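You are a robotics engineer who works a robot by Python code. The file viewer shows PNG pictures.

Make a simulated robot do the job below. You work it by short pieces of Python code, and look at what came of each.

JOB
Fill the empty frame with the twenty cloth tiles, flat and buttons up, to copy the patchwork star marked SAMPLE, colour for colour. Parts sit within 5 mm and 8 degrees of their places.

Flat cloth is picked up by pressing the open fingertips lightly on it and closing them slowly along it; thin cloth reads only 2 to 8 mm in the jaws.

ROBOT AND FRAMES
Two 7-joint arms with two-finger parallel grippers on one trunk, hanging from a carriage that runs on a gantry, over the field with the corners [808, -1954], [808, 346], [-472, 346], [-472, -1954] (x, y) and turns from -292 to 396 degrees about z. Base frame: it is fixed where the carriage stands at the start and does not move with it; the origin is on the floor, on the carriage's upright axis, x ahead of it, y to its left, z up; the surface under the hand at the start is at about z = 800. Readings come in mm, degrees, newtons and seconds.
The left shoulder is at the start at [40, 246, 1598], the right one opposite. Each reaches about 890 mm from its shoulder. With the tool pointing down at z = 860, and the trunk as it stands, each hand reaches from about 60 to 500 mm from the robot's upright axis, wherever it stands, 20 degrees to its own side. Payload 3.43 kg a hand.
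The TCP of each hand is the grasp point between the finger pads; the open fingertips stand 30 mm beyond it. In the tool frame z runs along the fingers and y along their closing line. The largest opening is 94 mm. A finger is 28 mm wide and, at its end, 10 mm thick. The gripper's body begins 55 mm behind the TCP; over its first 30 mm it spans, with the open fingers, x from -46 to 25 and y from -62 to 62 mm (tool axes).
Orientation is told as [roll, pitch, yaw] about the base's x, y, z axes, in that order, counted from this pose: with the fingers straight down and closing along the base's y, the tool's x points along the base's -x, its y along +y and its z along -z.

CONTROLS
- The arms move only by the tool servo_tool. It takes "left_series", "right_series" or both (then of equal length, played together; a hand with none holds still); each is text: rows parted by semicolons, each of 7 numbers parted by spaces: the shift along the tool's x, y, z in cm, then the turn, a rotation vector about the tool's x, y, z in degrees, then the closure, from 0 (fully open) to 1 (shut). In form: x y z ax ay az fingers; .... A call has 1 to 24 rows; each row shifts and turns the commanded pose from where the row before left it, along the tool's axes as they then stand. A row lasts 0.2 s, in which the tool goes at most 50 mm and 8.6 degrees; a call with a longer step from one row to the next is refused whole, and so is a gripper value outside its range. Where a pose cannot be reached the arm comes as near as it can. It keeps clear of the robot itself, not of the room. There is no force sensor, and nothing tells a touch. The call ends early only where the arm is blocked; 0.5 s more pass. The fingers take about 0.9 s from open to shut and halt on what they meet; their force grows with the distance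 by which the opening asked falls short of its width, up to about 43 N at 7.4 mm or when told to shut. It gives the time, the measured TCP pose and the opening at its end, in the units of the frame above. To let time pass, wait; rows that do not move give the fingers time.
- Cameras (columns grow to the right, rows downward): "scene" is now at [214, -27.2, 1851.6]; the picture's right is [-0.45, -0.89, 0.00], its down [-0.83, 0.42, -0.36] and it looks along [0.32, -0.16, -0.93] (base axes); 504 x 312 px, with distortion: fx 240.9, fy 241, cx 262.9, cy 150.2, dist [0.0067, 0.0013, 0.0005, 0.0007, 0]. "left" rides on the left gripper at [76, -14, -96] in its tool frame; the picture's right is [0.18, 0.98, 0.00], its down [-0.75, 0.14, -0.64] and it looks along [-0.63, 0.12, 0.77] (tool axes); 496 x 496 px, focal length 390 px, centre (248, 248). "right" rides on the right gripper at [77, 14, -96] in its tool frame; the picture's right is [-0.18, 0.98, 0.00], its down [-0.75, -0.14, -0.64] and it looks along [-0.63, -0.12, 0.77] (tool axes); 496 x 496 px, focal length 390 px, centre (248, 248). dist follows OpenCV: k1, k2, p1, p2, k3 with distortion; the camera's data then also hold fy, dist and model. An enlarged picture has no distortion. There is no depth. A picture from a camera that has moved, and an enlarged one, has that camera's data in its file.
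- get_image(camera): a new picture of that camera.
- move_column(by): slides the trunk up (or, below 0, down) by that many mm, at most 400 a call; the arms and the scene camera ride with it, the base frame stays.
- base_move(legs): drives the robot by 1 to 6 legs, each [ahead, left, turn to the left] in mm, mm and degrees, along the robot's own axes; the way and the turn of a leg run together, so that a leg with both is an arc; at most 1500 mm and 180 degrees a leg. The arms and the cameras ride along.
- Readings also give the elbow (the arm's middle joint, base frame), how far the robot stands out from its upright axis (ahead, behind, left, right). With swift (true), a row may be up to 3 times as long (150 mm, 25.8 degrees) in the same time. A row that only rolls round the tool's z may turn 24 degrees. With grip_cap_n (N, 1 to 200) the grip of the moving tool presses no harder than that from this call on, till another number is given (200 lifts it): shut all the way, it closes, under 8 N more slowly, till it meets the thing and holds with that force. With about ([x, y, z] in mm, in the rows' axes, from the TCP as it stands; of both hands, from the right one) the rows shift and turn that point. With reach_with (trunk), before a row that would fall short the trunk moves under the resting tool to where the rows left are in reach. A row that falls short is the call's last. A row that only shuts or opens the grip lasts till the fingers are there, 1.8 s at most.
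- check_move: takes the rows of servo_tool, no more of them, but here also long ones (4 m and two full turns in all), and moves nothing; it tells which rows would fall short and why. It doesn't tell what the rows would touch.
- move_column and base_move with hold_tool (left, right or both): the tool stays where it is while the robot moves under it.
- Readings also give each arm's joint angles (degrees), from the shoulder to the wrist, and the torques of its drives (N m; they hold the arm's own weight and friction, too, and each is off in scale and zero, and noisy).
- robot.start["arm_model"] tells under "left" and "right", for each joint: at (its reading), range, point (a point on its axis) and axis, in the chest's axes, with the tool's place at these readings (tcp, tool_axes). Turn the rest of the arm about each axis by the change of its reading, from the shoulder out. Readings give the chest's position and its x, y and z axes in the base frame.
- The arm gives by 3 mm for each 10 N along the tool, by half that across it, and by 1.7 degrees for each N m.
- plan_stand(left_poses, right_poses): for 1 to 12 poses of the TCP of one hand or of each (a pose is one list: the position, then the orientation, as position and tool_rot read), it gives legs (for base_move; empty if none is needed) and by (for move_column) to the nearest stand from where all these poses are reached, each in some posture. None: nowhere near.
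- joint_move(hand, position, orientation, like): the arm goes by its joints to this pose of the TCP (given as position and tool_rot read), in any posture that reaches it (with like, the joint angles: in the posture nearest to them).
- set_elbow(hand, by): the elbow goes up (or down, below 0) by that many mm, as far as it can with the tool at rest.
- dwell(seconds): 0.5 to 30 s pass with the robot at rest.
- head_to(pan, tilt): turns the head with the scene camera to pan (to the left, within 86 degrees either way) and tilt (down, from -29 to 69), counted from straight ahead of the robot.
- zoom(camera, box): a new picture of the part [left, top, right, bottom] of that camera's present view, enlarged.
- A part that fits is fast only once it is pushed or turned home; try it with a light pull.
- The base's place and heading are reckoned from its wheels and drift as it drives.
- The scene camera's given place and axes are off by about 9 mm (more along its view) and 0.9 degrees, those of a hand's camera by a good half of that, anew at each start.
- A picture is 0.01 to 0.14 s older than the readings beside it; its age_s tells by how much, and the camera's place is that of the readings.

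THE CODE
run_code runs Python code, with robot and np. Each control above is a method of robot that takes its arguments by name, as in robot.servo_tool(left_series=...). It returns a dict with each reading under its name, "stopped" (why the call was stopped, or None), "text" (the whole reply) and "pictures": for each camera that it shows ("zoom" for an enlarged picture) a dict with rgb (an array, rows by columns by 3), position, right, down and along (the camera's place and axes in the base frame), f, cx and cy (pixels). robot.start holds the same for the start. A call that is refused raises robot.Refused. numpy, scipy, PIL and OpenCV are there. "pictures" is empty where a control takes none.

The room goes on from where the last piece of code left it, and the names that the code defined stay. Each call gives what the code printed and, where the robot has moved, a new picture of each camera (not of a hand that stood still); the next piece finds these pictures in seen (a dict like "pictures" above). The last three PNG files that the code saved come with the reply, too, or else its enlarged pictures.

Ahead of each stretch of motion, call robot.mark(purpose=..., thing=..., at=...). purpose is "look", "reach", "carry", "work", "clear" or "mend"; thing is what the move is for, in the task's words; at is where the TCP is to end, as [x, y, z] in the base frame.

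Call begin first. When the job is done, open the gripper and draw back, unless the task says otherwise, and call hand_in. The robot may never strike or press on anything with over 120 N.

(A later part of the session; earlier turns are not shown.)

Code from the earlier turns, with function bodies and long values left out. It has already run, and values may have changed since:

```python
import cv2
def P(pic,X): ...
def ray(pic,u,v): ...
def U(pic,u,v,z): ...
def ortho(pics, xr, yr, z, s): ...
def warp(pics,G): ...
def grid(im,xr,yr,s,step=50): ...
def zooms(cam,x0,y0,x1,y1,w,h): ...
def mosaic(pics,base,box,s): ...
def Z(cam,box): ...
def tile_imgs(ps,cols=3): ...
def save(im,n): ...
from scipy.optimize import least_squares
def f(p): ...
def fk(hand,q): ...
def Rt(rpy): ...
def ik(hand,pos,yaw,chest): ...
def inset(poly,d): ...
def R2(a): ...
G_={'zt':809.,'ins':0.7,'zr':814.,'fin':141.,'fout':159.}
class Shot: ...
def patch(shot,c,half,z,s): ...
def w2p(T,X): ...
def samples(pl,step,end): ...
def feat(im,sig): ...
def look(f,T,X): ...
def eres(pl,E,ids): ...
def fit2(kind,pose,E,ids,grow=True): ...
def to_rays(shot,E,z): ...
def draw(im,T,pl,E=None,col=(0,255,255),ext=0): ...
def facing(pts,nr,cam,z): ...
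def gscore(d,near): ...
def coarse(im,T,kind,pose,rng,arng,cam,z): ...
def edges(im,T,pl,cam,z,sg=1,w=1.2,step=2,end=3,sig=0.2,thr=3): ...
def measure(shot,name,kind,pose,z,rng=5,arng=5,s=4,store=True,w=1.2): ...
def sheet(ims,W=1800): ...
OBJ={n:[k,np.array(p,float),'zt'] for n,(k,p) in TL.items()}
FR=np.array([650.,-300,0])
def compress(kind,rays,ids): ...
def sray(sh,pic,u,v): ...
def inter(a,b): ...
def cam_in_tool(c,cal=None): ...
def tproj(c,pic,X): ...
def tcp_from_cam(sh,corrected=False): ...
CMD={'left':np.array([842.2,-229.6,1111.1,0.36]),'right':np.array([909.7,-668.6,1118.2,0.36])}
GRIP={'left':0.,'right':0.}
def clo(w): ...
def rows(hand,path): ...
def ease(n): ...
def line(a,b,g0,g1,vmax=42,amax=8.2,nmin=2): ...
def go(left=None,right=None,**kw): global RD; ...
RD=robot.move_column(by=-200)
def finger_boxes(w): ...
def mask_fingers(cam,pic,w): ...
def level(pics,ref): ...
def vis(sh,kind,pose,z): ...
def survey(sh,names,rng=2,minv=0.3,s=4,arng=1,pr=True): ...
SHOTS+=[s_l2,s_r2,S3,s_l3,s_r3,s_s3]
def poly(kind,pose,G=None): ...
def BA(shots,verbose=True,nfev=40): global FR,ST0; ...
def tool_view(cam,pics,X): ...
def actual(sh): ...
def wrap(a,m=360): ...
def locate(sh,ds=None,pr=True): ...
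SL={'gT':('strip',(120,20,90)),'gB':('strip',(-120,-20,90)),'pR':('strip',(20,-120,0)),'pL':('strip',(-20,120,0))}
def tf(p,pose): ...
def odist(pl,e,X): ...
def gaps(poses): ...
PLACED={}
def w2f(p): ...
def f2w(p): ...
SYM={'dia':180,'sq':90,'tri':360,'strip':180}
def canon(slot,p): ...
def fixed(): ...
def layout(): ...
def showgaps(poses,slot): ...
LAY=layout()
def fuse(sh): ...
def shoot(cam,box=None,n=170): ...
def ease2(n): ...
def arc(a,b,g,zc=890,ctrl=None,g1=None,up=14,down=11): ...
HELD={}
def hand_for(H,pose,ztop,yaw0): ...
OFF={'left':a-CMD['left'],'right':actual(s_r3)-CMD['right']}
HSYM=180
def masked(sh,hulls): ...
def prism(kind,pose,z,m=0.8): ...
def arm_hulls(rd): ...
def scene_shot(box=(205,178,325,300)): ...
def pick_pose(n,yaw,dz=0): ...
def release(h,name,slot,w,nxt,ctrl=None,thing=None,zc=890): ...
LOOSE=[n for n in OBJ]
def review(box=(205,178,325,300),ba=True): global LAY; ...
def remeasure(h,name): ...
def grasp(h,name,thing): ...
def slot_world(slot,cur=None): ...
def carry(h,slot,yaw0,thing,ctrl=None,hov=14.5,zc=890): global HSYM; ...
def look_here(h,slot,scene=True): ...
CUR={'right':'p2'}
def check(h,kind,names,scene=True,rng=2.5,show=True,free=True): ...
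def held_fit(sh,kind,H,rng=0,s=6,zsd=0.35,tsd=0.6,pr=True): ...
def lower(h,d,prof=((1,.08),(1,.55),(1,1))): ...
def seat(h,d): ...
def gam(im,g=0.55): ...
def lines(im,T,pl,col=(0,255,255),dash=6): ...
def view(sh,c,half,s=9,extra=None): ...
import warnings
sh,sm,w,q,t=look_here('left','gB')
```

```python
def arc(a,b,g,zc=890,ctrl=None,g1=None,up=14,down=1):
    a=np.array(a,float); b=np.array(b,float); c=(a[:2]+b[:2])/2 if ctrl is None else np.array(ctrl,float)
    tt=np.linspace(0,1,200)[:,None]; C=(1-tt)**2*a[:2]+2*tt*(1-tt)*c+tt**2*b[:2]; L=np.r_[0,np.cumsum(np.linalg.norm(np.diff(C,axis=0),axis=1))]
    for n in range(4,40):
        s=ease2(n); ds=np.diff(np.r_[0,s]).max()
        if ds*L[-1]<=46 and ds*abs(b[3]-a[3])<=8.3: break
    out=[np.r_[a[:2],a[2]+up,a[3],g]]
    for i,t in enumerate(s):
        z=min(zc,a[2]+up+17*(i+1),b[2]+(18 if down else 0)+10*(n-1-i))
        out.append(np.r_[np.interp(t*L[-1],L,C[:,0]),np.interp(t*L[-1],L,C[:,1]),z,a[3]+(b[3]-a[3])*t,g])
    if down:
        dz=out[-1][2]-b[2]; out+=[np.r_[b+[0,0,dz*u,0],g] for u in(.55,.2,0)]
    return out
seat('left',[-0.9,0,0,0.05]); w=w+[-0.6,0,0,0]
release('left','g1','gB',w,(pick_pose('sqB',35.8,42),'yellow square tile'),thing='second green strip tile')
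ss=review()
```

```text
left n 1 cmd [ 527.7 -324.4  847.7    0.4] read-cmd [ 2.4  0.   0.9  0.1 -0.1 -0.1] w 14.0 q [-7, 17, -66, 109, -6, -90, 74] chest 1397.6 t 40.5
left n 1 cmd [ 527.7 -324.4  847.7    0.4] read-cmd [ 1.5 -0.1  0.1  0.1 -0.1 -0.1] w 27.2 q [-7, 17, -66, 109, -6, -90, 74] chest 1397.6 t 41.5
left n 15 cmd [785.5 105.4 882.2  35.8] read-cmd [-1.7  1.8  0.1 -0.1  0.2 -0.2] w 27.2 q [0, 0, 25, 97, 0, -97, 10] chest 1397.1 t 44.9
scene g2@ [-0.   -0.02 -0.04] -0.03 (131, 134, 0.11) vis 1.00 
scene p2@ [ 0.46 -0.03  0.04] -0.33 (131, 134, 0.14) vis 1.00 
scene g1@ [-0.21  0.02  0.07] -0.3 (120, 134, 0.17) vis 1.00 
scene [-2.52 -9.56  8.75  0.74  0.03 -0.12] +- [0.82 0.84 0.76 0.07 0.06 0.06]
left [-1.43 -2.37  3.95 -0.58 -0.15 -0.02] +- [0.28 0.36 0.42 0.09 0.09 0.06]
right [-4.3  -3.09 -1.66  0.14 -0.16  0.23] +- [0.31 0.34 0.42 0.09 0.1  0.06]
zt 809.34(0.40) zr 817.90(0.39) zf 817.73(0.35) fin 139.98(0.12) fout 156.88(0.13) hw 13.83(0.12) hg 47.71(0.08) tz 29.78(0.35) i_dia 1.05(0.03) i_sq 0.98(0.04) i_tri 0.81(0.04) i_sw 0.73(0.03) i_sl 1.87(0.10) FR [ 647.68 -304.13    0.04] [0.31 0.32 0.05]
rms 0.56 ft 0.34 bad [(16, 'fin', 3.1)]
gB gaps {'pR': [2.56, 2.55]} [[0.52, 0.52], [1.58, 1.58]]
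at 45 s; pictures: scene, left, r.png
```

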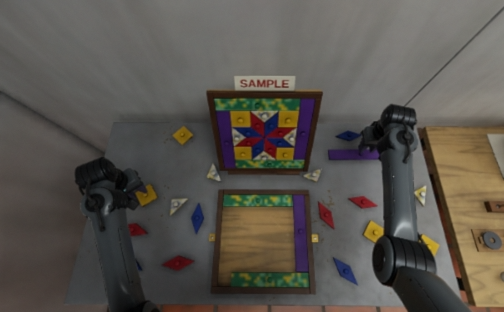

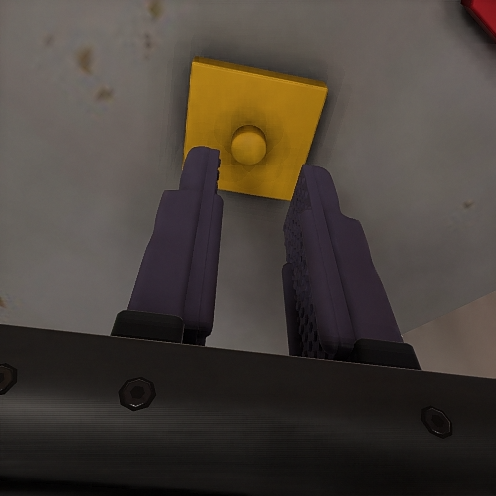

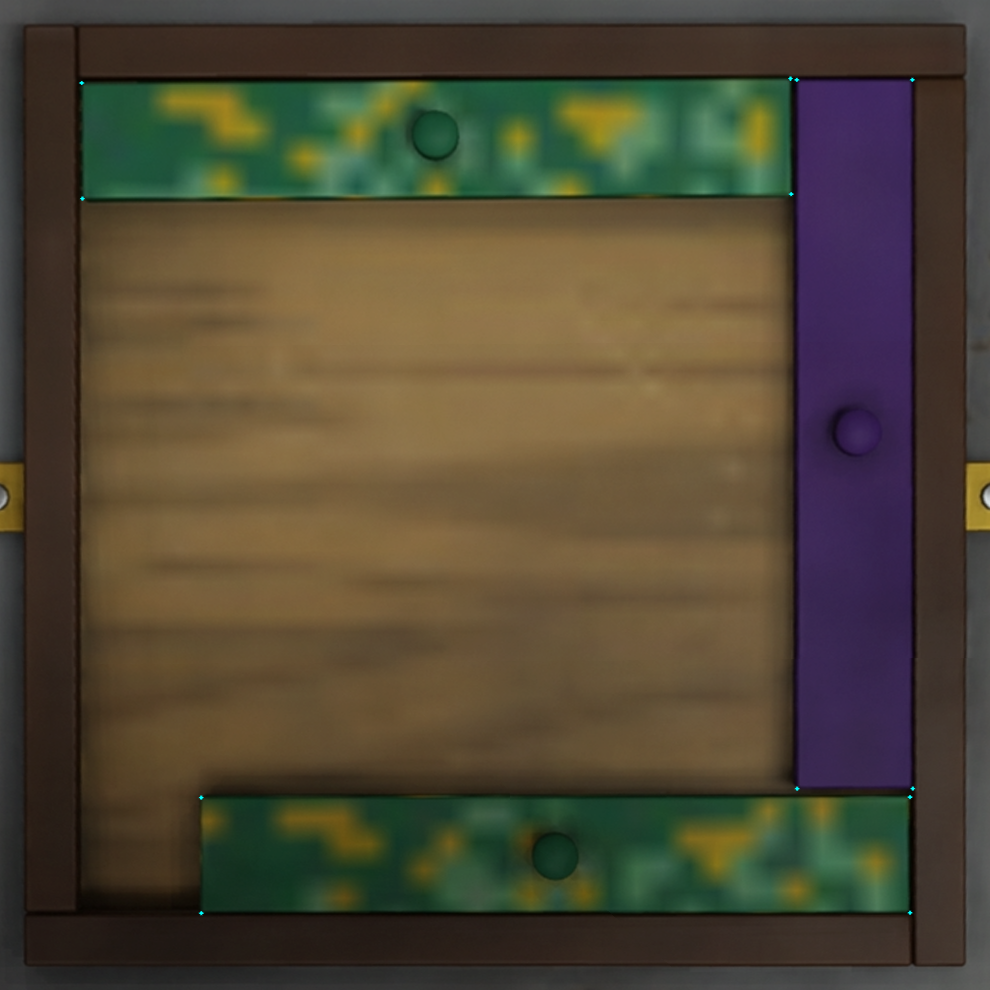

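```python
def forget(n,keep=None):
    for s in SHOTS:
        if s is not keep: s.obs.pop(n,None)
def review(box=(205,178,325,300),ba=True):
    global LAY
    ss=scene_shot(box); ims=survey(ss,['fin','fout']+list(PLACED.values())+LOOSE,rng=0,s=4,pr=False,minv=0.4); locate(ss,pr=False)
    ims=survey(ss,['fin','fout']+LOOSE,rng=0,s=4,pr=False,minv=0.4)
    for n in PLACED.values():
        k,p,_=OBJ[n]; v=vis(ss,k,p,G_['zf'])
        if v<0.5: ss.obs.pop(n,None); print(n,'hidden'); continue
        q,g,st,im=measure(ss,n,k,p,G_['zf'],rng=0,s=5,w=0.9); d=q-p
        mv=np.linalg.norm(poly(k,q)-poly(k,p),axis=1).max()>0.45
        if mv or n==list(PLACED.values())[-1] or st[0]<0.7*v*st[1]: print('scene',n,d.round(2),round(g,2),st,'MOVED' if mv else '')
        if mv: forget(n); OBJ[n][1]=q
    SHOTS.append(ss)
    if ba: BA(SHOTS,verbose=False,nfev=8); print(' '.join('%s %.2f'%(k,G_[k]) for k in('zt','zr','zf','fin','i_dia','i_sq','i_tri')),FR.round(2))
    LAY=layout(); showgaps(fixed(),list(PLACED)[-1])
    im=ortho(ss.cpics(),(FR[0]-165,FR[0]+165),(FR[1]-165,FR[1]+165),G_['zf'],3); T=(FR[0]+165,FR[1]+165,3)
    for n in PLACED.values(): draw(im,T,poly(*OBJ[n][:2]))
    save(im,'r.png'); return ss
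forget('p2@',ss); BA(SHOTS,False); LAY=layout(); showgaps(LAY,'pL')
CUR['right']='p1'
if grasp('right','p1','second purple strip tile') and carry('right','pL',90,'second purple strip tile',ctrl=(720,-480),hov=17,zc=895):
    sh,sm,w,q,t=look_here('right','pL')
```

```text
pL gaps {'gT': [1.29, 1.48], 'gB': [2.12, 2.13], 'sTL': [1.45, 1.64], 'sBL': [1.54, 1.51], 'tL': [1.29, 1.32], 'd1': [2.96], 'd2': [2.9]} [[0.47, 0.59], [0.91, 0.93]]
right bR1 [-0.03 -0.63  0.02] 0.18 (50, 100, 0.03) vis 0.50 
right p1 [-0.   -0.55 -0.02] -0.02 (109, 134, 0.04) vis 0.82 
locate right [ 0.09  0.39 -0.02  0.02  0.01  0.02] sd [0.25 0.39 0.28 0.07 0.08 0.06] max res 1.2
tile [ 942.75 -663.48   90.97] model [ 942.72 -663.49   90.98] off [ 0.97 -0.29  1.57 -0.03]
right n 5 cmd [ 941.8 -663.2  838.8    1. ] read-cmd [-0.5  0.9  0.5  0.2  0.2 -0.1] w 14.3 q [25, 5, 12, 58, 1, -83, -14] chest 1397.7 t 47.3
locate right [ 0.86 -0.21  0.45 -0.08 -0.12  0.01] sd [0.46 0.4  0.45 0.09 0.1  0.09] max res 0.6
expected [ 0.74 -0.94 90.03 30.74  0.    0.  ]
held [ 1.04  0.   90.17 30.72 -0.01 -0.  ] grow -0.00 (78, 134, 0.05) res 0.2
right n 19 cmd [ 626.6 -186.   865.1   89.9] read-cmd [-0.6  1.7 -0.3 -0.2 -0.1 -0.2] w 14.3 q [1, -4, -56, 89, -21, -94, -12] chest 1397.7 t 51.5
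right fout [-0.   -0.02 -0.04] -0.0 (1, 308, 0.0) vis 0.13 REJ
right g1@ [-1.59  0.52 -0.46] -0.0 (8, 134, 0.04) vis 0.06 
locate right [ 0.46  0.   -0.22 -0.   -0.06 -0.01] sd [0.38 0.6  0.56 0.12 0.11 0.12] max res 0.4
held [ 0.47 -0.   90.15 30.12  0.02 -0.  ] grow 0.04 (60, 134, 0.04) res 0.0
HAND tile [ 626.57 -183.21  835.15  179.87] hand [ 626.42 -183.74  865.27   -0.28   -0.13   89.73] off [-0.2   2.27  0.14 -0.17]
SCENE tile [ 626.16 -183.16  179.97] -0.16 (43, 134, 0.12)
to go: hand cam [ 0.45 -0.97  0.19] scene [ 0.87 -1.02  0.09] height 17.44
at 52 s; pictures: scene, right, a.png
```

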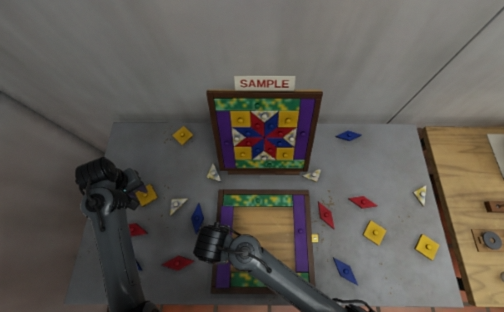

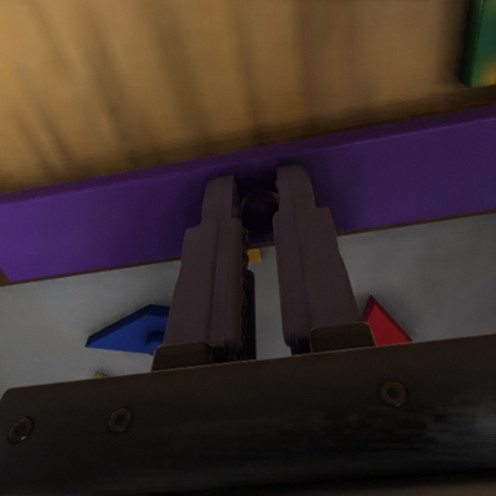

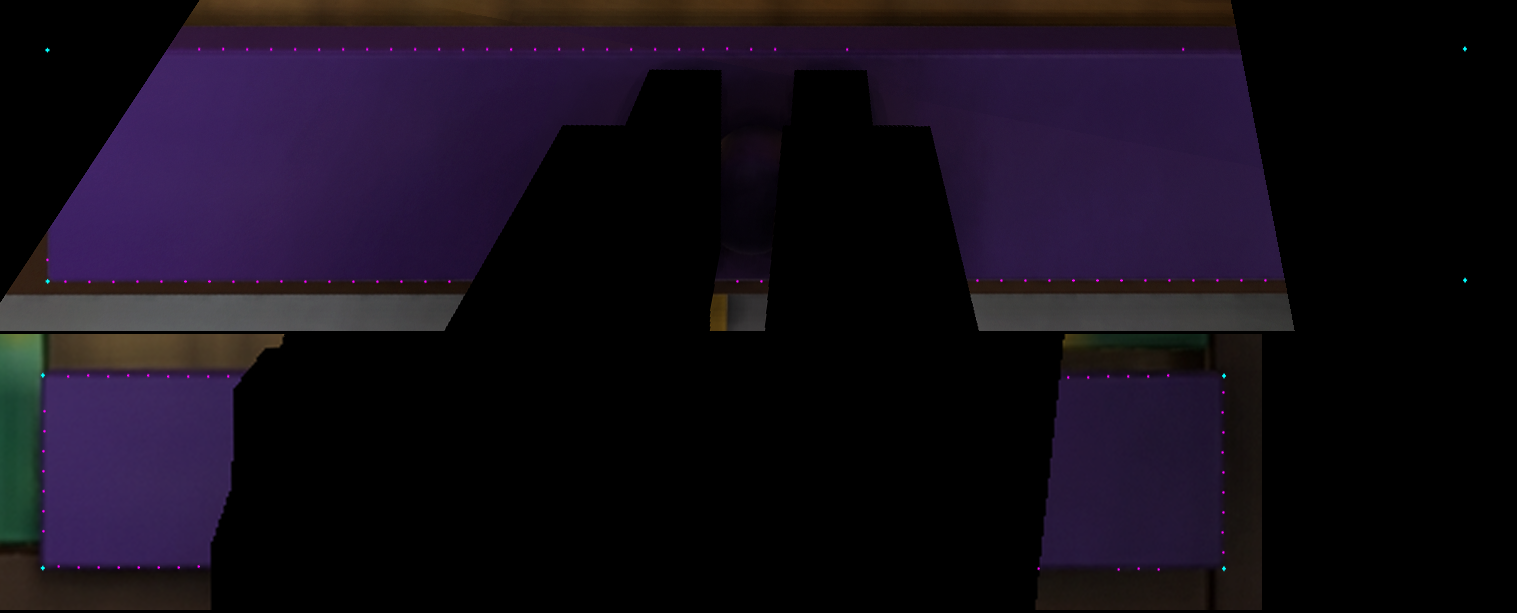

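```python
lower('right',[0.7,-1.2,-6.4,0.12],((1,.5),(1,1)))
sh,sm,w,q,t=look_here('right','pL')
```

```text
right n 2 cmd [ 627.3 -187.2  858.7   90. ] read-cmd [-0.5 -0.4  0.5 -0.2 -0.1 -0.3] w 14.3 q [2, -4, -56, 89, -21, -93, -12] chest 1397.7 t 52.3
right fout [ 0.   -0.07 -0.02] 0.0 (37, 308, 0.01) vis 0.12 
right g1@ [0.37 0.   0.8 ] -0.0 (1, 134, 0.0) vis 0.06 REJ
locate right [-0.    0.26  0.23  0.04 -0.02  0.02] sd [0.6  0.47 0.5  0.1  0.1  0.09] max res 0.1
held [ 0.67  0.   90.14 30.22  0.02 -0.01] grow 0.06 (66, 134, 0.04) res 0.0
HAND tile [ 626.33 -185.97  829.68  179.89] hand [ 626.21 -186.75  859.9    -0.23   -0.2    89.75] off [-1.11  0.46  1.17 -0.26]
SCENE tile [ 626.73 -185.82  180.05] -0.25 (46, 134, 0.2)
to go: hand cam [0.69 1.8  0.17] scene [0.3  1.65 0.01] height 11.97
at 52 s; pictures: scene, right, a.png
```

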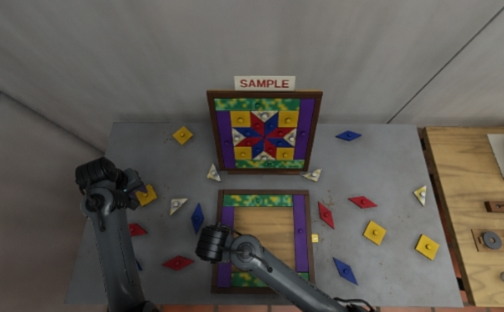

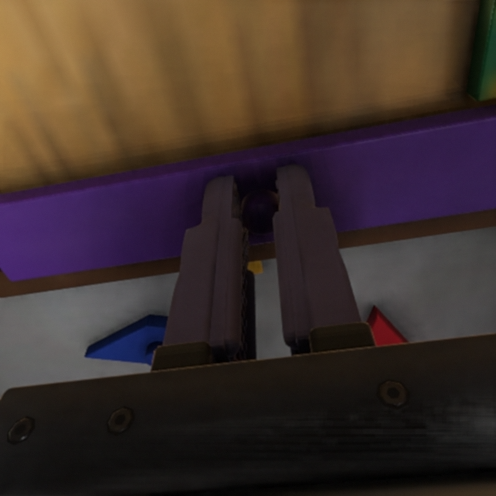

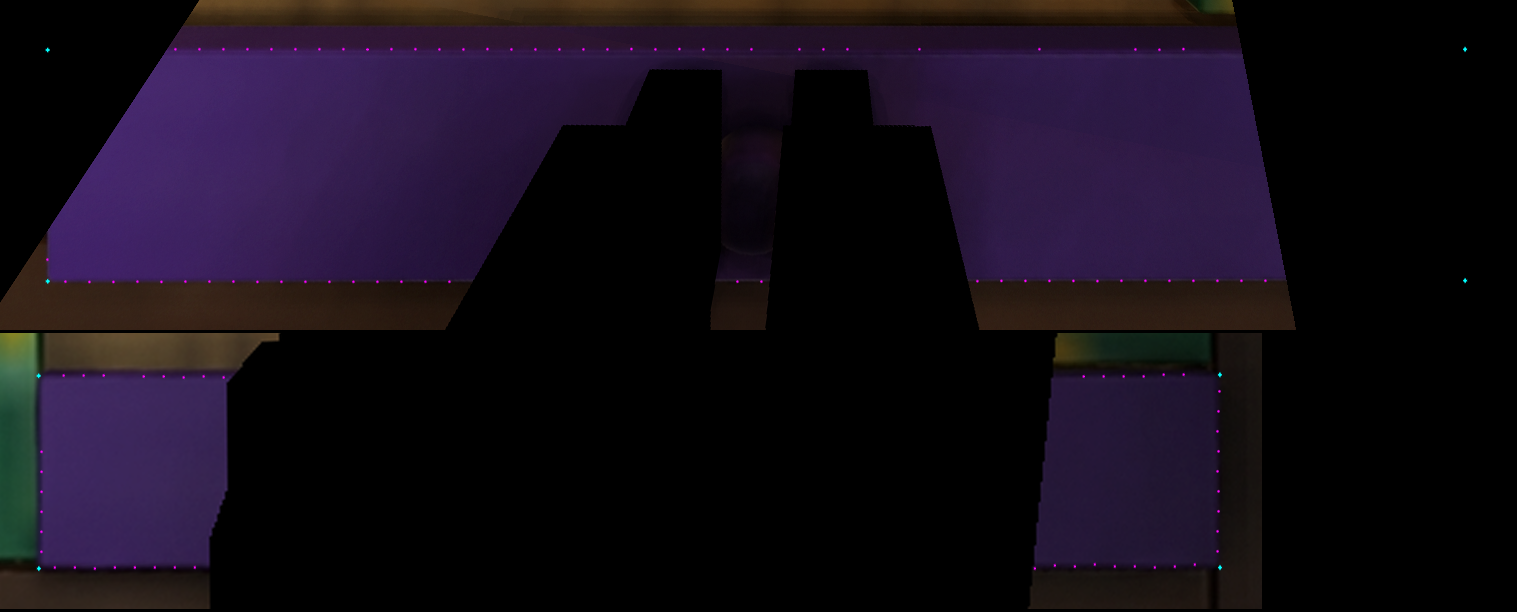

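```python
lower('right',[0.45,0.75,-7.2,0.08],((1,.1),(1,.55),(1,1)))
sh,sm,w,q,t=look_here('right','pL')
```

```text
right n 3 cmd [ 627.8 -186.5  851.5   90.1] read-cmd [-0.4  1.3  0.8 -0.2 -0.1  0. ] w 14.3 q [2, -4, -57, 87, -21, -92, -12] chest 1397.7 t 53.1
right fout [-0.   -0.05 -0.03] -0.0 (36, 308, 0.0) vis 0.12 
locate right [ 0.   -0.09 -0.08 -0.01 -0.06  0.06] sd [0.6  0.47 0.49 0.1  0.1  0.09] max res 0.3
held [ 0.59 -0.   90.1  30.31 -0.05 -0.  ] grow 0.03 (63, 134, 0.06) res 0.1
HAND tile [ 627.2  -184.8   822.54 -179.75] hand [ 627.08 -185.45  852.84   -0.23   -0.11   90.15] off [-0.69  1.02  1.32  0.06]
SCENE tile [ 626.72 -184.72 -179.68] -0.23 (45, 134, 0.12)
to go: hand cam [-0.18  0.62 -0.19] scene [ 0.3   0.54 -0.26] height 4.83
at 53 s; pictures: scene, right, a.png
```

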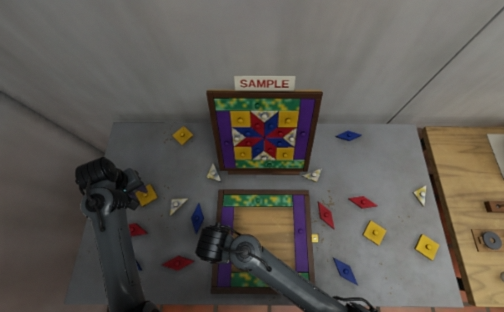

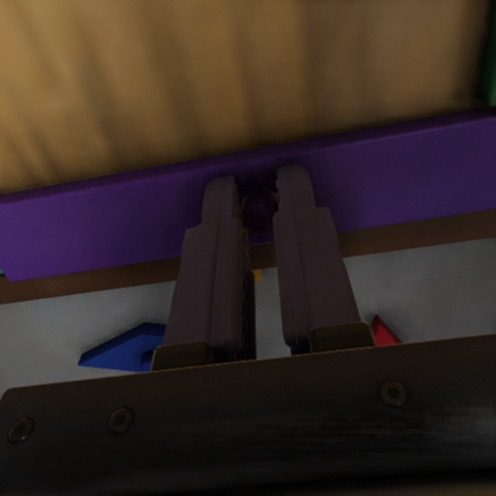

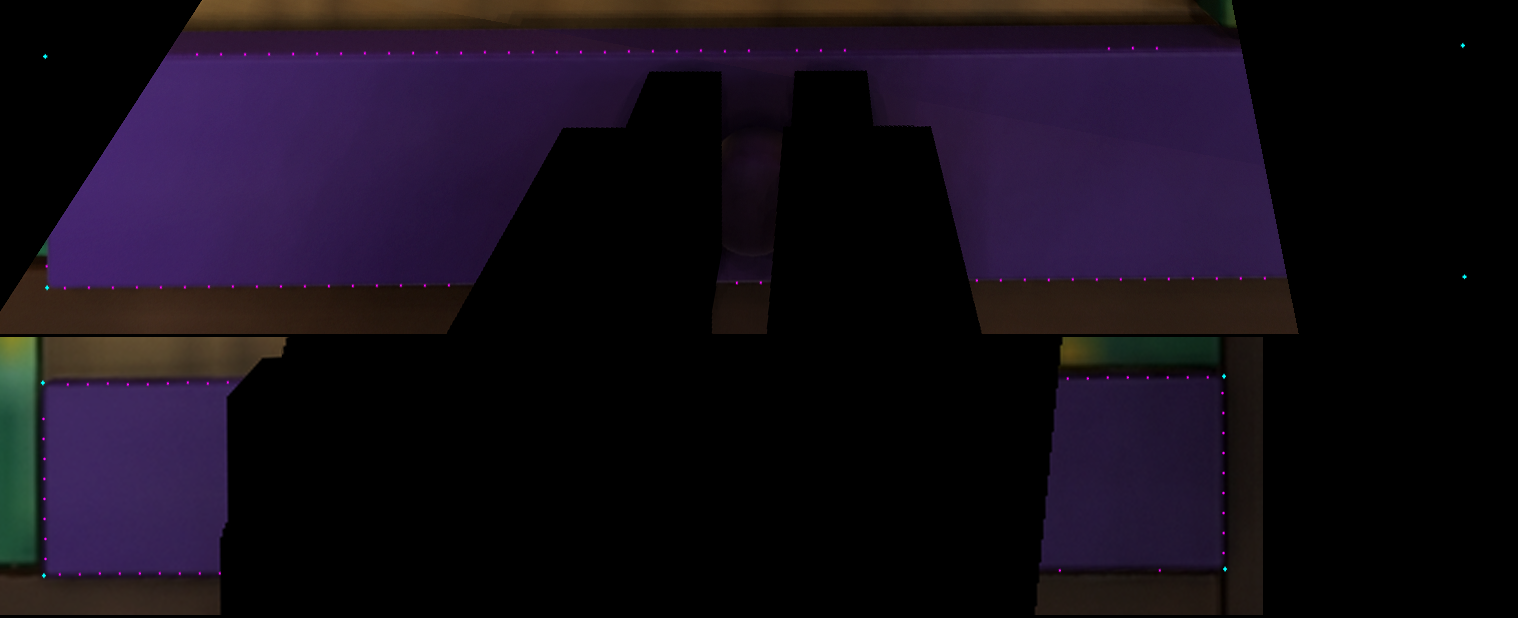

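```python
lower('right',[0.1,0.6,-5.2,-0.12],((1,.5),(1,1)))
w=np.r_[t[:2],0,t[2]]
release('right','p1','pL',w,(pick_pose('sqD',10.7,42),'yellow square tile'),thing='second purple strip tile')
ss=review(); showgaps(LAY,'sTL')
```

```text
right n 2 cmd [ 627.9 -185.9  846.3   90. ] read-cmd [ 0.2 -0.7  1.5  0.  -0.1  0.1] w 14.3 q [2, -4, -57, 86, -21, -91, -12] chest 1397.8 t 54.0
right n 1 cmd [ 627.9 -185.9  846.3   90. ] read-cmd [ 0.2 -0.6  1.4  0.  -0.1  0.1] w 27.3 q [2, -4, -57, 86, -21, -91, -12] chest 1397.7 t 54.8
right n 14 cmd [ 666.8 -669.6  882.4   10.7] read-cmd [-2.3  0.6  3.  -0.1  0.1  0.2] w 27.3 q [-20, -10, 25, 117, 0, -96, -37] chest 1397.8 t 58.1
scene p1@ [ 0.24 -0.04  0.02] -0.31 (129, 134, 0.11) 
zt 809.46 zr 817.93 zf 817.71 fin 140.00 i_dia 1.04 i_sq 0.98 i_tri 0.81 [ 647.64 -304.08    0.02]
pL gaps {'gT': [1.04, 1.24], 'gB': [2.11, 2.13]} [[0.56, 0.65], [1.3, 1.32]]
sTL gaps {'gT': [1.3, 1.41], 'pL': [1.44, 1.64], 'd0': [1.56, 1.5], 'd1': [1.34, 1.36]} []
at 58 s; pictures: scene, right, r.png
```

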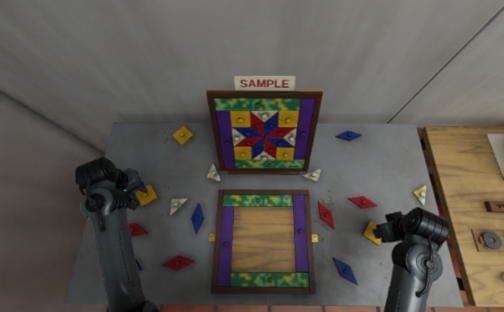

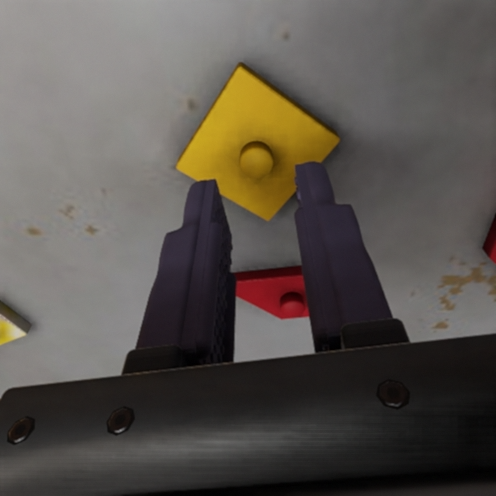

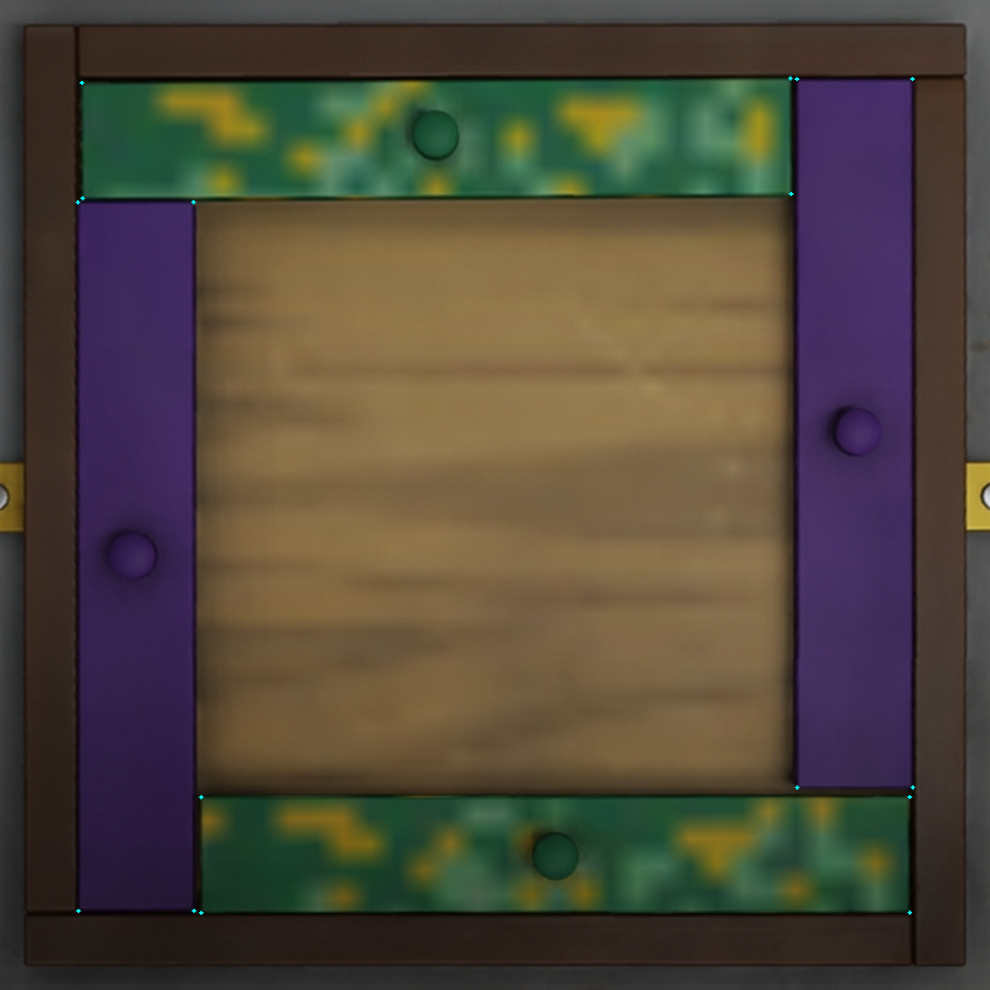

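```python
BASE={'left':np.array([-0.1,0.6,1.1,0.]),'right':np.array([-0.4,0.6,1.3,-0.1])}
def layout():
    fx=fixed(); fr=[n for n in SL if n not in fx]
    if not fr: return fx
    x0=np.concatenate([np.array(SL[n][1])*[.995,.995,1] for n in fr])
    def ps(x): return dict(fx,**{n:x[3*i:3*i+3] for i,n in enumerate(fr)})
    def bonus(A,B): return 0 if 'dia' in(SL[A][0],SL[B][0]) else 0.6
    def res(x): return np.r_[np.concatenate([np.exp(-np.maximum(g+bonus(A,B)-1.3,-3)/0.8) for (A,B),g in gaps(ps(x)) if B in fr or A in fr]),(x-x0)*0.02]
    return ps(least_squares(res,x0,ftol=1e-4).x)
LAY=layout()
for n in('sTL','sBR','tT','d0','d4'): showgaps(LAY,n)
def grasp(h,name,thing):
    CUR[h]=name; sh,off,im=remeasure(h,name); k,p,_=OBJ[name]
    tg=pick_pose(name,CMD[h][3]+off[3]); assert np.linalg.norm(tg[:2]-CMD[h][:2])<9
    robot.mark(purpose='reach',thing=thing,at=tg[:3].tolist())
    a=CMD[h].copy(); b=tg-(off*[.35,.35,.4,1]+BASE[h]*[.65,.65,.6,0])
    pa=[np.r_[a+(b-a)*[u,u,v,u],GRIP[h]] for u,v in((.6,.2),(1,.55),(1,.85),(1,1))]+[np.r_[b,1.0]]
    go(**{h:pa},grip_cap_n=25)
    s2=shoot(h); sm=masked(s2,[prism(k,p,G_['zt'],2.5)]); survey(sm,[n for n in LOOSE if n!=name]+['fout'],rng=1,minv=.15,pr=False); locate(sm,pr=False); s2.d=sm.d
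    a=actual(s2); H=np.r_[R2(a[3]).T@(p[:2]-a[:2]),p[2]-a[3],a[2]-G_['zt'],0,0]; print('expected',H.round(2)); H[1]=0
    H,w,im2=held_fit(s2,k,H,rng=2,zsd=0.5,tsd=0.1); HELD[h]=H; OFF[h]=a-CMD[h]; save(sheet([im,im2]),'a.png')
    return 11<RD[h+'_gripper_width']<18 and H[3]<32.1
def carry(h,slot,yaw0,thing,ctrl=None,hov=14,zc=890,shift=(0,0)):
    global HSYM
    HSYM=SYM[SL[slot][0]]; tg=hand_for(HELD[h],slot_world(slot),G_['zf']+hov,yaw0)
    pa=arc(CMD[h],tg-BASE[h]*[1,1,.4,1]+[*shift,0,0],1.0,ctrl=ctrl,zc=zc); ck=robot.check_move(**{h+'_series':rows(h,pa)})['text']
    if 'every row' not in ck: print(ck); return False
    robot.mark(purpose='carry',thing=thing,at=(tg[:3]-[0,0,hov]).tolist()); go(**{h:pa}); return True
def look_here(h,slot,scene=True):
    global ST
    k=SL[slot][0]; sh,sm,H,w,q=check(h,k,['fin','fout']+list(PLACED.values())+[n for n in LOOSE if n!=CUR[h]],scene=scene,show=False)
    t=slot_world(slot,w[3]); HELD[h]=H
    print('TO GO: hand cam',(t-w[[0,1,3]]).round(2),'scene',None if q is None else (t-q).round(2),'height %.2f'%(w[2]-G_['zf']))
    showgaps(dict(fixed(),**{slot:canon(slot,w2f(w[[0,1,3]]))}),slot)
    im,T=patch(sh,w[:2],62,w[2],6); a=lines(gam(im,.7),T,poly(k,w[[0,1,3]]),(255,0,255),4)
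    save(sheet([view(sh,w[:2],80,6,extra=poly(k,w[[0,1,3]])),a]),'a.png')
    ST=dict(h=h,slot=slot,w=w,t=t,off=actual(sh)-CMD[h],sm=sm)
    return sh,sm,w,q,t
if grasp('left','sqB','yellow square tile') and carry('left','sTL',0,'yellow square tile',shift=(-1,-1)):
    sh,sm,w,q,t=look_here('left','sTL')
```

```text
sTL gaps {'gT': [0.93, 1.05], 'pL': [1.08, 1.28], 'd0': [1.81, 1.73], 'd1': [1.57, 1.6]} []
sBR gaps {'gB': [1.1, 1.12], 'pR': [1.15, 1.16], 'd4': [1.79, 1.73], 'd5': [1.72, 1.71]} []
tT gaps {'gT': [0.94, 0.87], 'd0': [1.65, 1.64], 'd7': [1.57, 1.73]} []
d0 gaps {'gT': [2.51], 'sTL': [1.81, 1.73], 'tT': [1.65, 1.64], 'd1': [1.56, 1.68], 'd7': [1.66, 1.83]} []
d4 gaps {'gB': [2.6], 'sBR': [1.79, 1.73], 'tB': [1.61, 1.69], 'd3': [1.81, 1.66], 'd5': [1.59, 1.65]} []
left sqB [ 0.01  0.84 -0.01] 0.18 (72, 104, 0.03) vis 0.75 
locate left [ 0.23 -0.34 -0.68 -0.08  0.   -0.01] sd [0.32 0.32 0.35 0.1  0.1  0.11] max res 0.4
tile [785.49 105.47  35.51] model [785.49 105.46  35.47] off [-1.81  0.47  1.61 -0.18]
left n 5 cmd [786.2 104.9 839.2  35.8] read-cmd [-0.2 -0.4  1.2 -0.1  0.1 -0.2] w 13.9 q [1, 0, 24, 90, 1, -90, 10] chest 1397.7 t 60.7
expected [-0.29  1.68 -0.15 31.18  0.    0.  ]
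held [ 0.02 -0.02 -0.24 31.46 -0.   -0.  ] grow -0.06 (49, 104, 0.04) res 0.3
left n 14 cmd [ 716.6 -234.8  862.7    0.5] read-cmd [1.3 0.6 0.3 0.  0.2 0.1] w 13.9 q [-8, 4, -30, 103, -3, -94, 33] chest 1397.7 t 63.9
left fin [-0.11 -0.08  0.04] 0.0 (39, 276, 0.08) vis 0.14 
left fout [-0.08 -0.07 -0.04] -0.0 (36, 308, 0.01) vis 0.11 
left g2@ [ 0.07 -0.02 -0.06] 0.03 (35, 134, 0.18) vis 0.27 
left p1@ [ 0.59  0.06 -0.05] 0.03 (30, 134, 0.0) vis 0.22 
locate left [-1.05  0.2   0.12  0.04  0.02  0.03] sd [0.31 0.26 0.36 0.07 0.09 0.08] max res 0.8
held [-2.7   0.15 -0.27 31.73  0.05 -0.05] grow 0.02 (48, 104, 0.06) res 0.3
HAND tile [ 714.13 -234.54  831.2     0.35] hand [ 716.95 -234.67  862.92    0.01    0.22    0.62] off [0.36 0.13 0.19 0.14]
TO GO: hand cam [ 3.38  1.32 -0.11] scene None height 13.49
sTL gaps {'gT': [4.38, 4.38], 'pL': [2.35, 2.65]} []
at 64 s; pictures: scene, left, a.png
```

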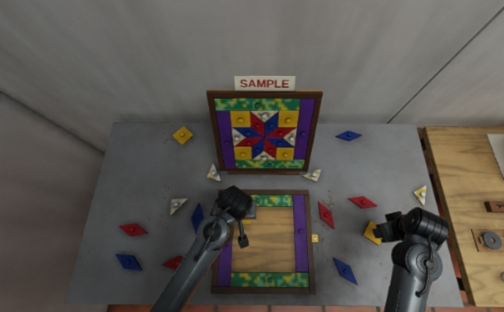

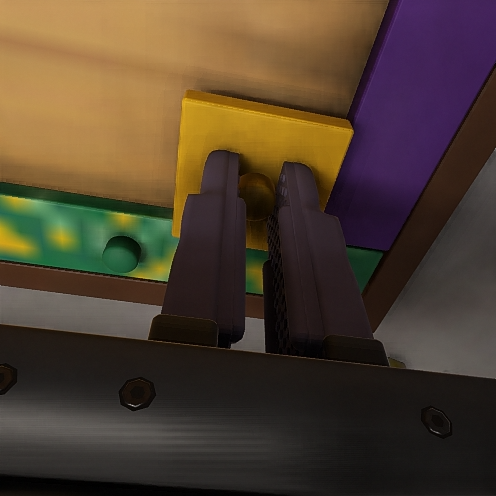

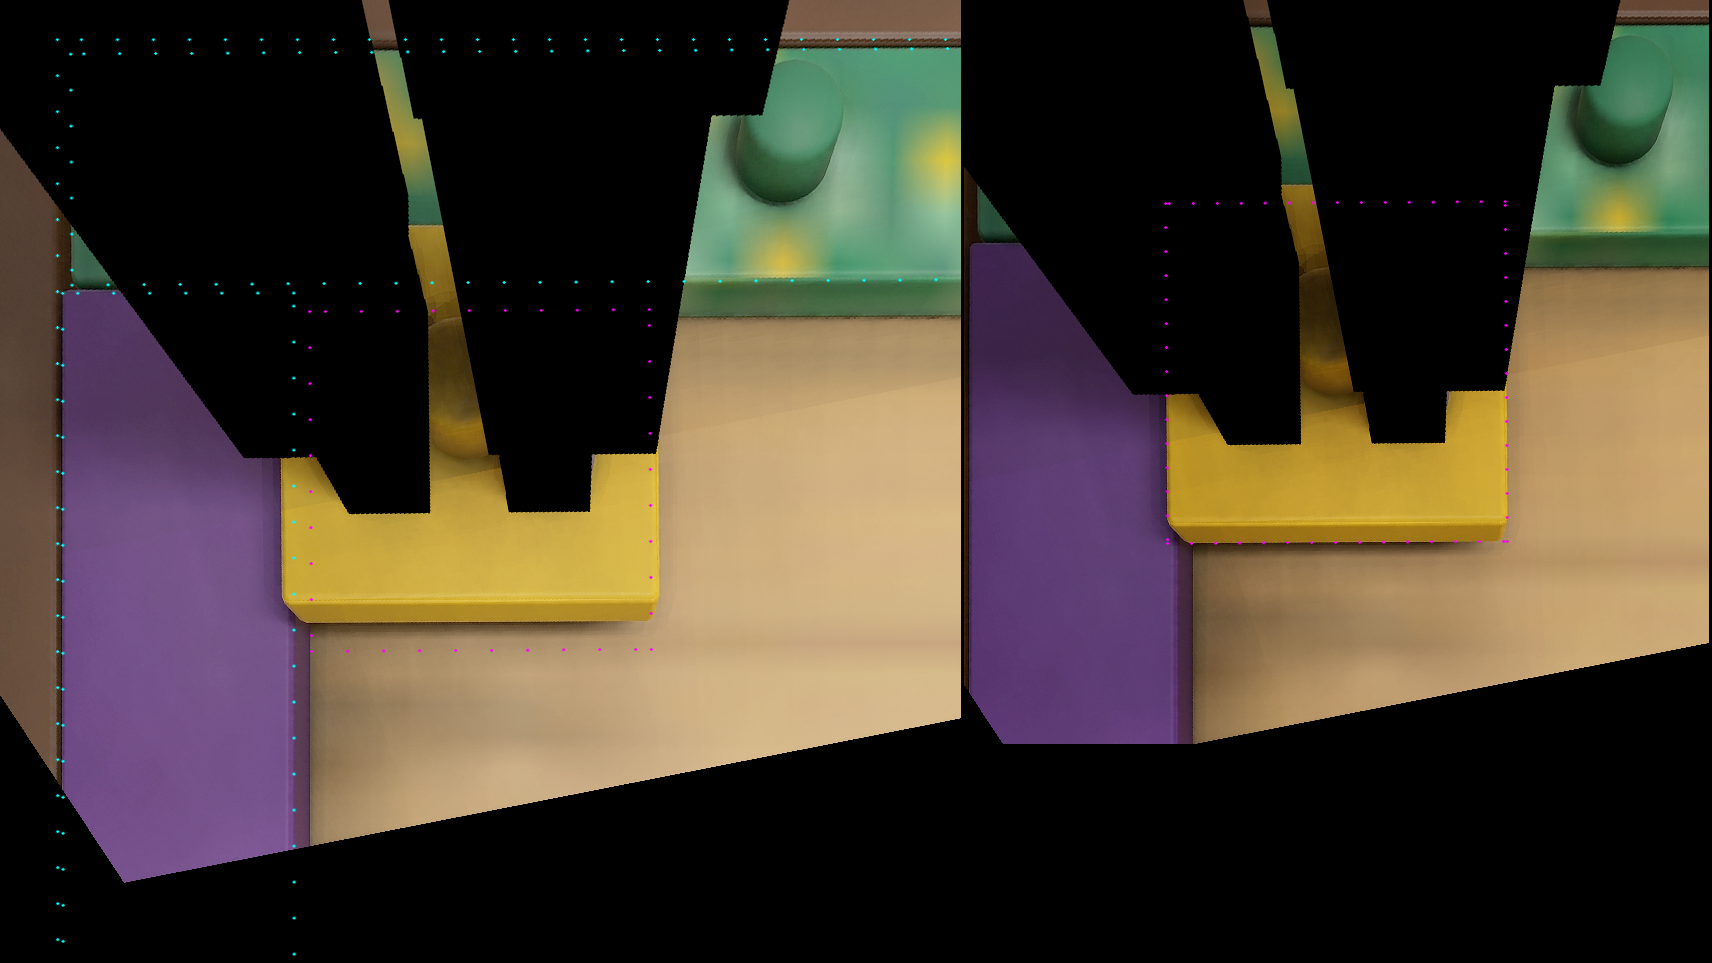

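```python
def check(h,kind,names,scene=True,rng=2.0,show=True):
    sh=shoot(h); H=HELD[h]
    H,w,im=held_fit(sh,kind,H,zsd=0.4,tsd=0.3,pr=False)
    sm=masked(sh,[prism(kind,w[[0,1,3]],w[2],0.3)]); survey(sm,names,rng=0,minv=0.1,s=4,pr=False); locate(sm,pr=False)
    sm.obs.clear(); survey(sm,names,rng=0,minv=0.1,s=4,pr=False); locate(sm,pr=False)
    sm.obs.clear(); ims=survey(sm,names,rng=0,minv=0.1,s=6); locate(sm); sh.d=sm.d
    H,w,im=held_fit(sh,kind,HELD[h],zsd=0.4,tsd=0.3); t=tcp_from_cam(sh,True)
    print('HAND tile',w.round(2),'hand',t.round(2),'off',(actual(sh)-CMD[h]).round(2)); q=None
    if scene:
        ss=scene_shot()
        if vis(ss,kind,w[[0,1,3]],w[2])>0.15:
            s2=masked(ss,[prism(kind,w[[0,1,3]],w[2])]); survey(s2,['fin','fout']+list(PLACED.values()),rng=0,s=3,pr=False); locate(s2,pr=False); ss.d=s2.d
            q,g,st,im=measure(ss,'x',kind,w[[0,1,3]],w[2],rng=0,s=5,store=False); print('SCENE tile',q.round(2),round(g,2),st)
    return sh,sm,H,w,q
HELD['left']=np.array([0.02,-0.02,-0.24,31.46,0,0])
sh,sm,w,q,t=look_here('left','sTL')
```

```text
left fin [-0.1  -0.12  0.06] -0.0 (39, 276, 0.07) vis 0.14 
left fout [-0.06 -0.07 -0.04] -0.0 (36, 308, 0.01) vis 0.11 
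left g2@ [ 0.08 -0.02 -0.05] 0.06 (31, 134, 0.15) vis 0.27 
left p1@ [ 0.52  0.04 -0.04] 0.02 (31, 134, 0.02) vis 0.23 
locate left [-1.06  0.14  0.17  0.05  0.02  0.03] sd [0.31 0.26 0.36 0.07 0.09 0.08] max res 1.0
held [ 0.04  0.12 -0.25 31.54 -0.01 -0.01] grow 0.00 (49, 104, 0.03) res 0.2
HAND tile [ 716.85 -234.6   831.43    0.38] hand [ 716.94 -234.73  862.97    0.02    0.22    0.63] off [0.35 0.06 0.24 0.15]
TO GO: hand cam [ 0.65  1.38 -0.14] scene None height 13.72
sTL gaps {'gT': [1.66, 1.64], 'pL': [2.4, 2.73]} []
at 64 s; pictures: a.png
```

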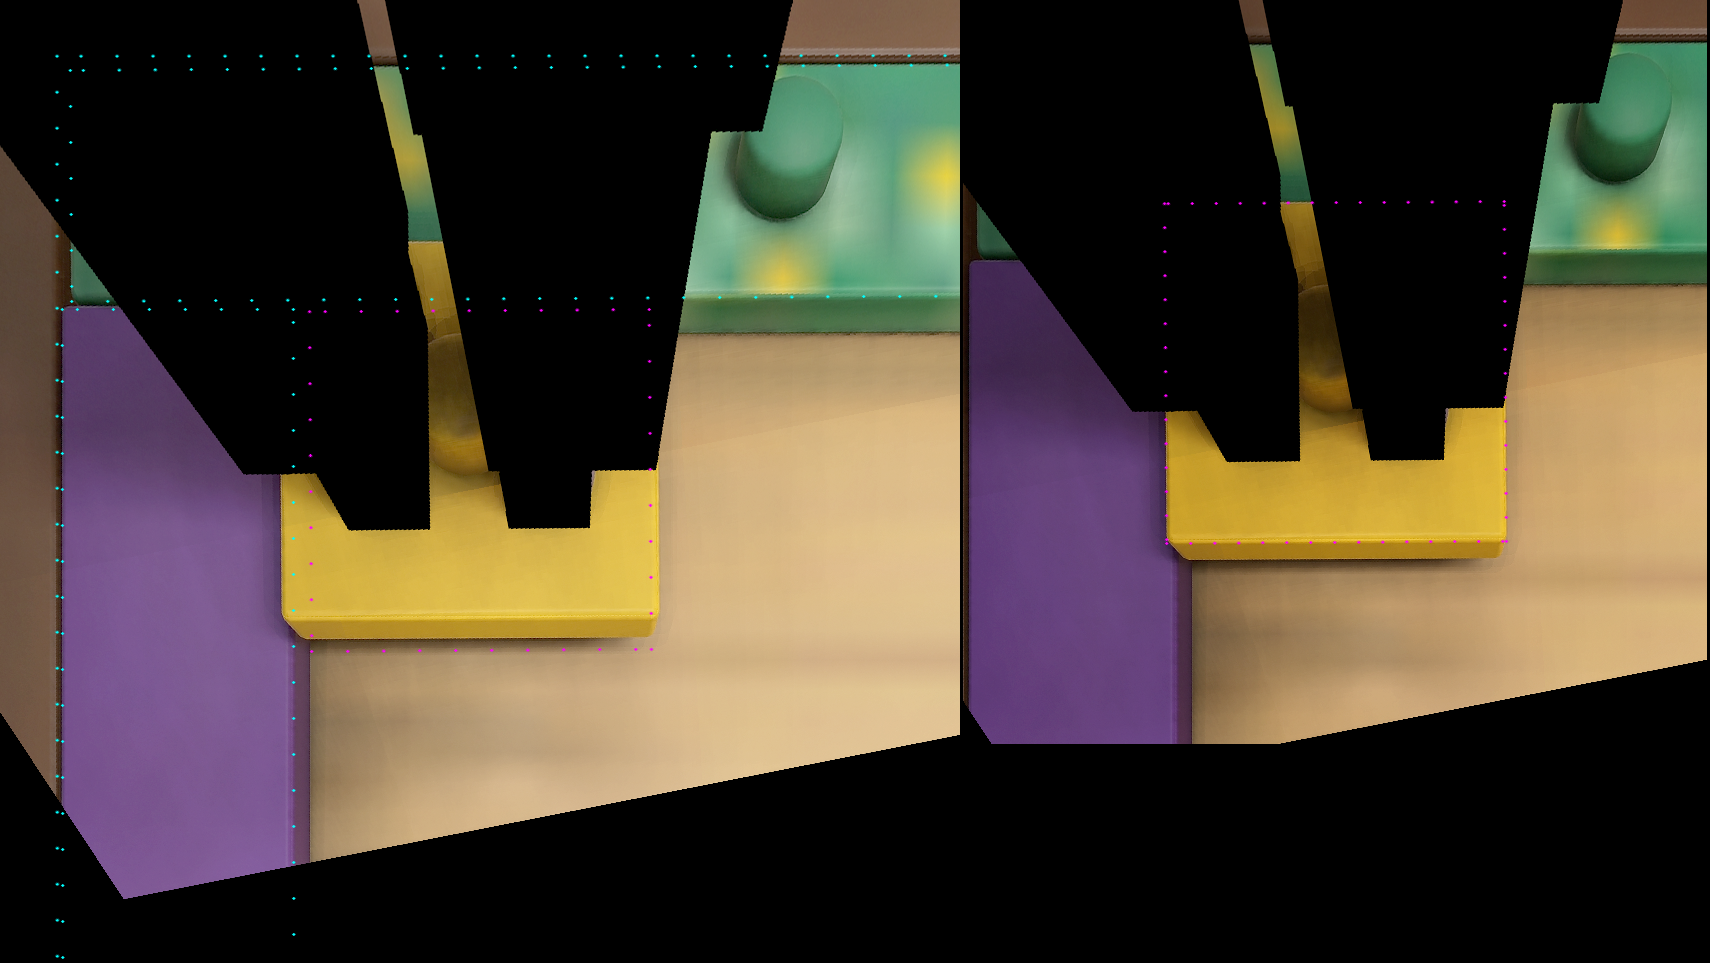

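```python
def step(hgt,kap=0.5,shift=(0,0),look=True,scene=False):
    h,w,t,off=ST['h'],ST['w'],ST['t'],ST['off']; SHOTS.append(ST['sm'])
    d=np.array([t[0]+shift[0]-w[0],t[1]+shift[1]-w[1],G_['zf']+hgt-w[2],t[2]-w[3]])
    d[:2]+=kap*(off-BASE[h])[:2]
    dz=-d[2]; print('move',d.round(2))
    lower(h,d,((1,.12),(1,.58),(1,1)) if dz>6.5 else ((1,.45),(1,1)))
    if look: return look_here(h,ST['slot'],scene)
step(4.0,0.5,(-.3,-.3));
```

```text
move [ 0.58  0.81 -9.72 -0.14]
left n 3 cmd [ 717.2 -234.   853.     0.3] read-cmd [ 0.6  0.8  0.6 -0.1  0.2  0.3] w 13.9 q [-8, 4, -30, 101, -3, -93, 33] chest 1397.8 t 64.8
left fin [-0.12 -0.19  0.16] 0.0 (36, 276, 0.07) vis 0.13 
left fout [-0.03  0.   -0.09] 0.0 (31, 308, 0.03) vis 0.10 
left g2@ [ 0.07 -0.   -0.05] 0.09 (28, 134, 0.08) vis 0.25 
left p1@ [ 0.52  0.03 -0.03] -0.0 (28, 134, 0.01) vis 0.22 
locate left [-0.08  0.03  0.32  0.07 -0.01  0.01] sd [0.29 0.25 0.36 0.07 0.09 0.08] max res 1.0
held [ 0.14  0.14 -0.19 31.57  0.   -0.01] grow 0.02 (49, 104, 0.04) res 0.1
HAND tile [ 717.79 -233.23  822.76    0.45] hand [ 717.74 -233.35  854.33   -0.02    0.15    0.64] off [0.58 0.63 1.33 0.29]
TO GO: hand cam [-0.29  0.   -0.21] scene None height 5.05
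sTL gaps {'gT': [0.75, 0.66], 'pL': [0.99, 1.38]} []
at 65 s; pictures: scene, left, a.png
```

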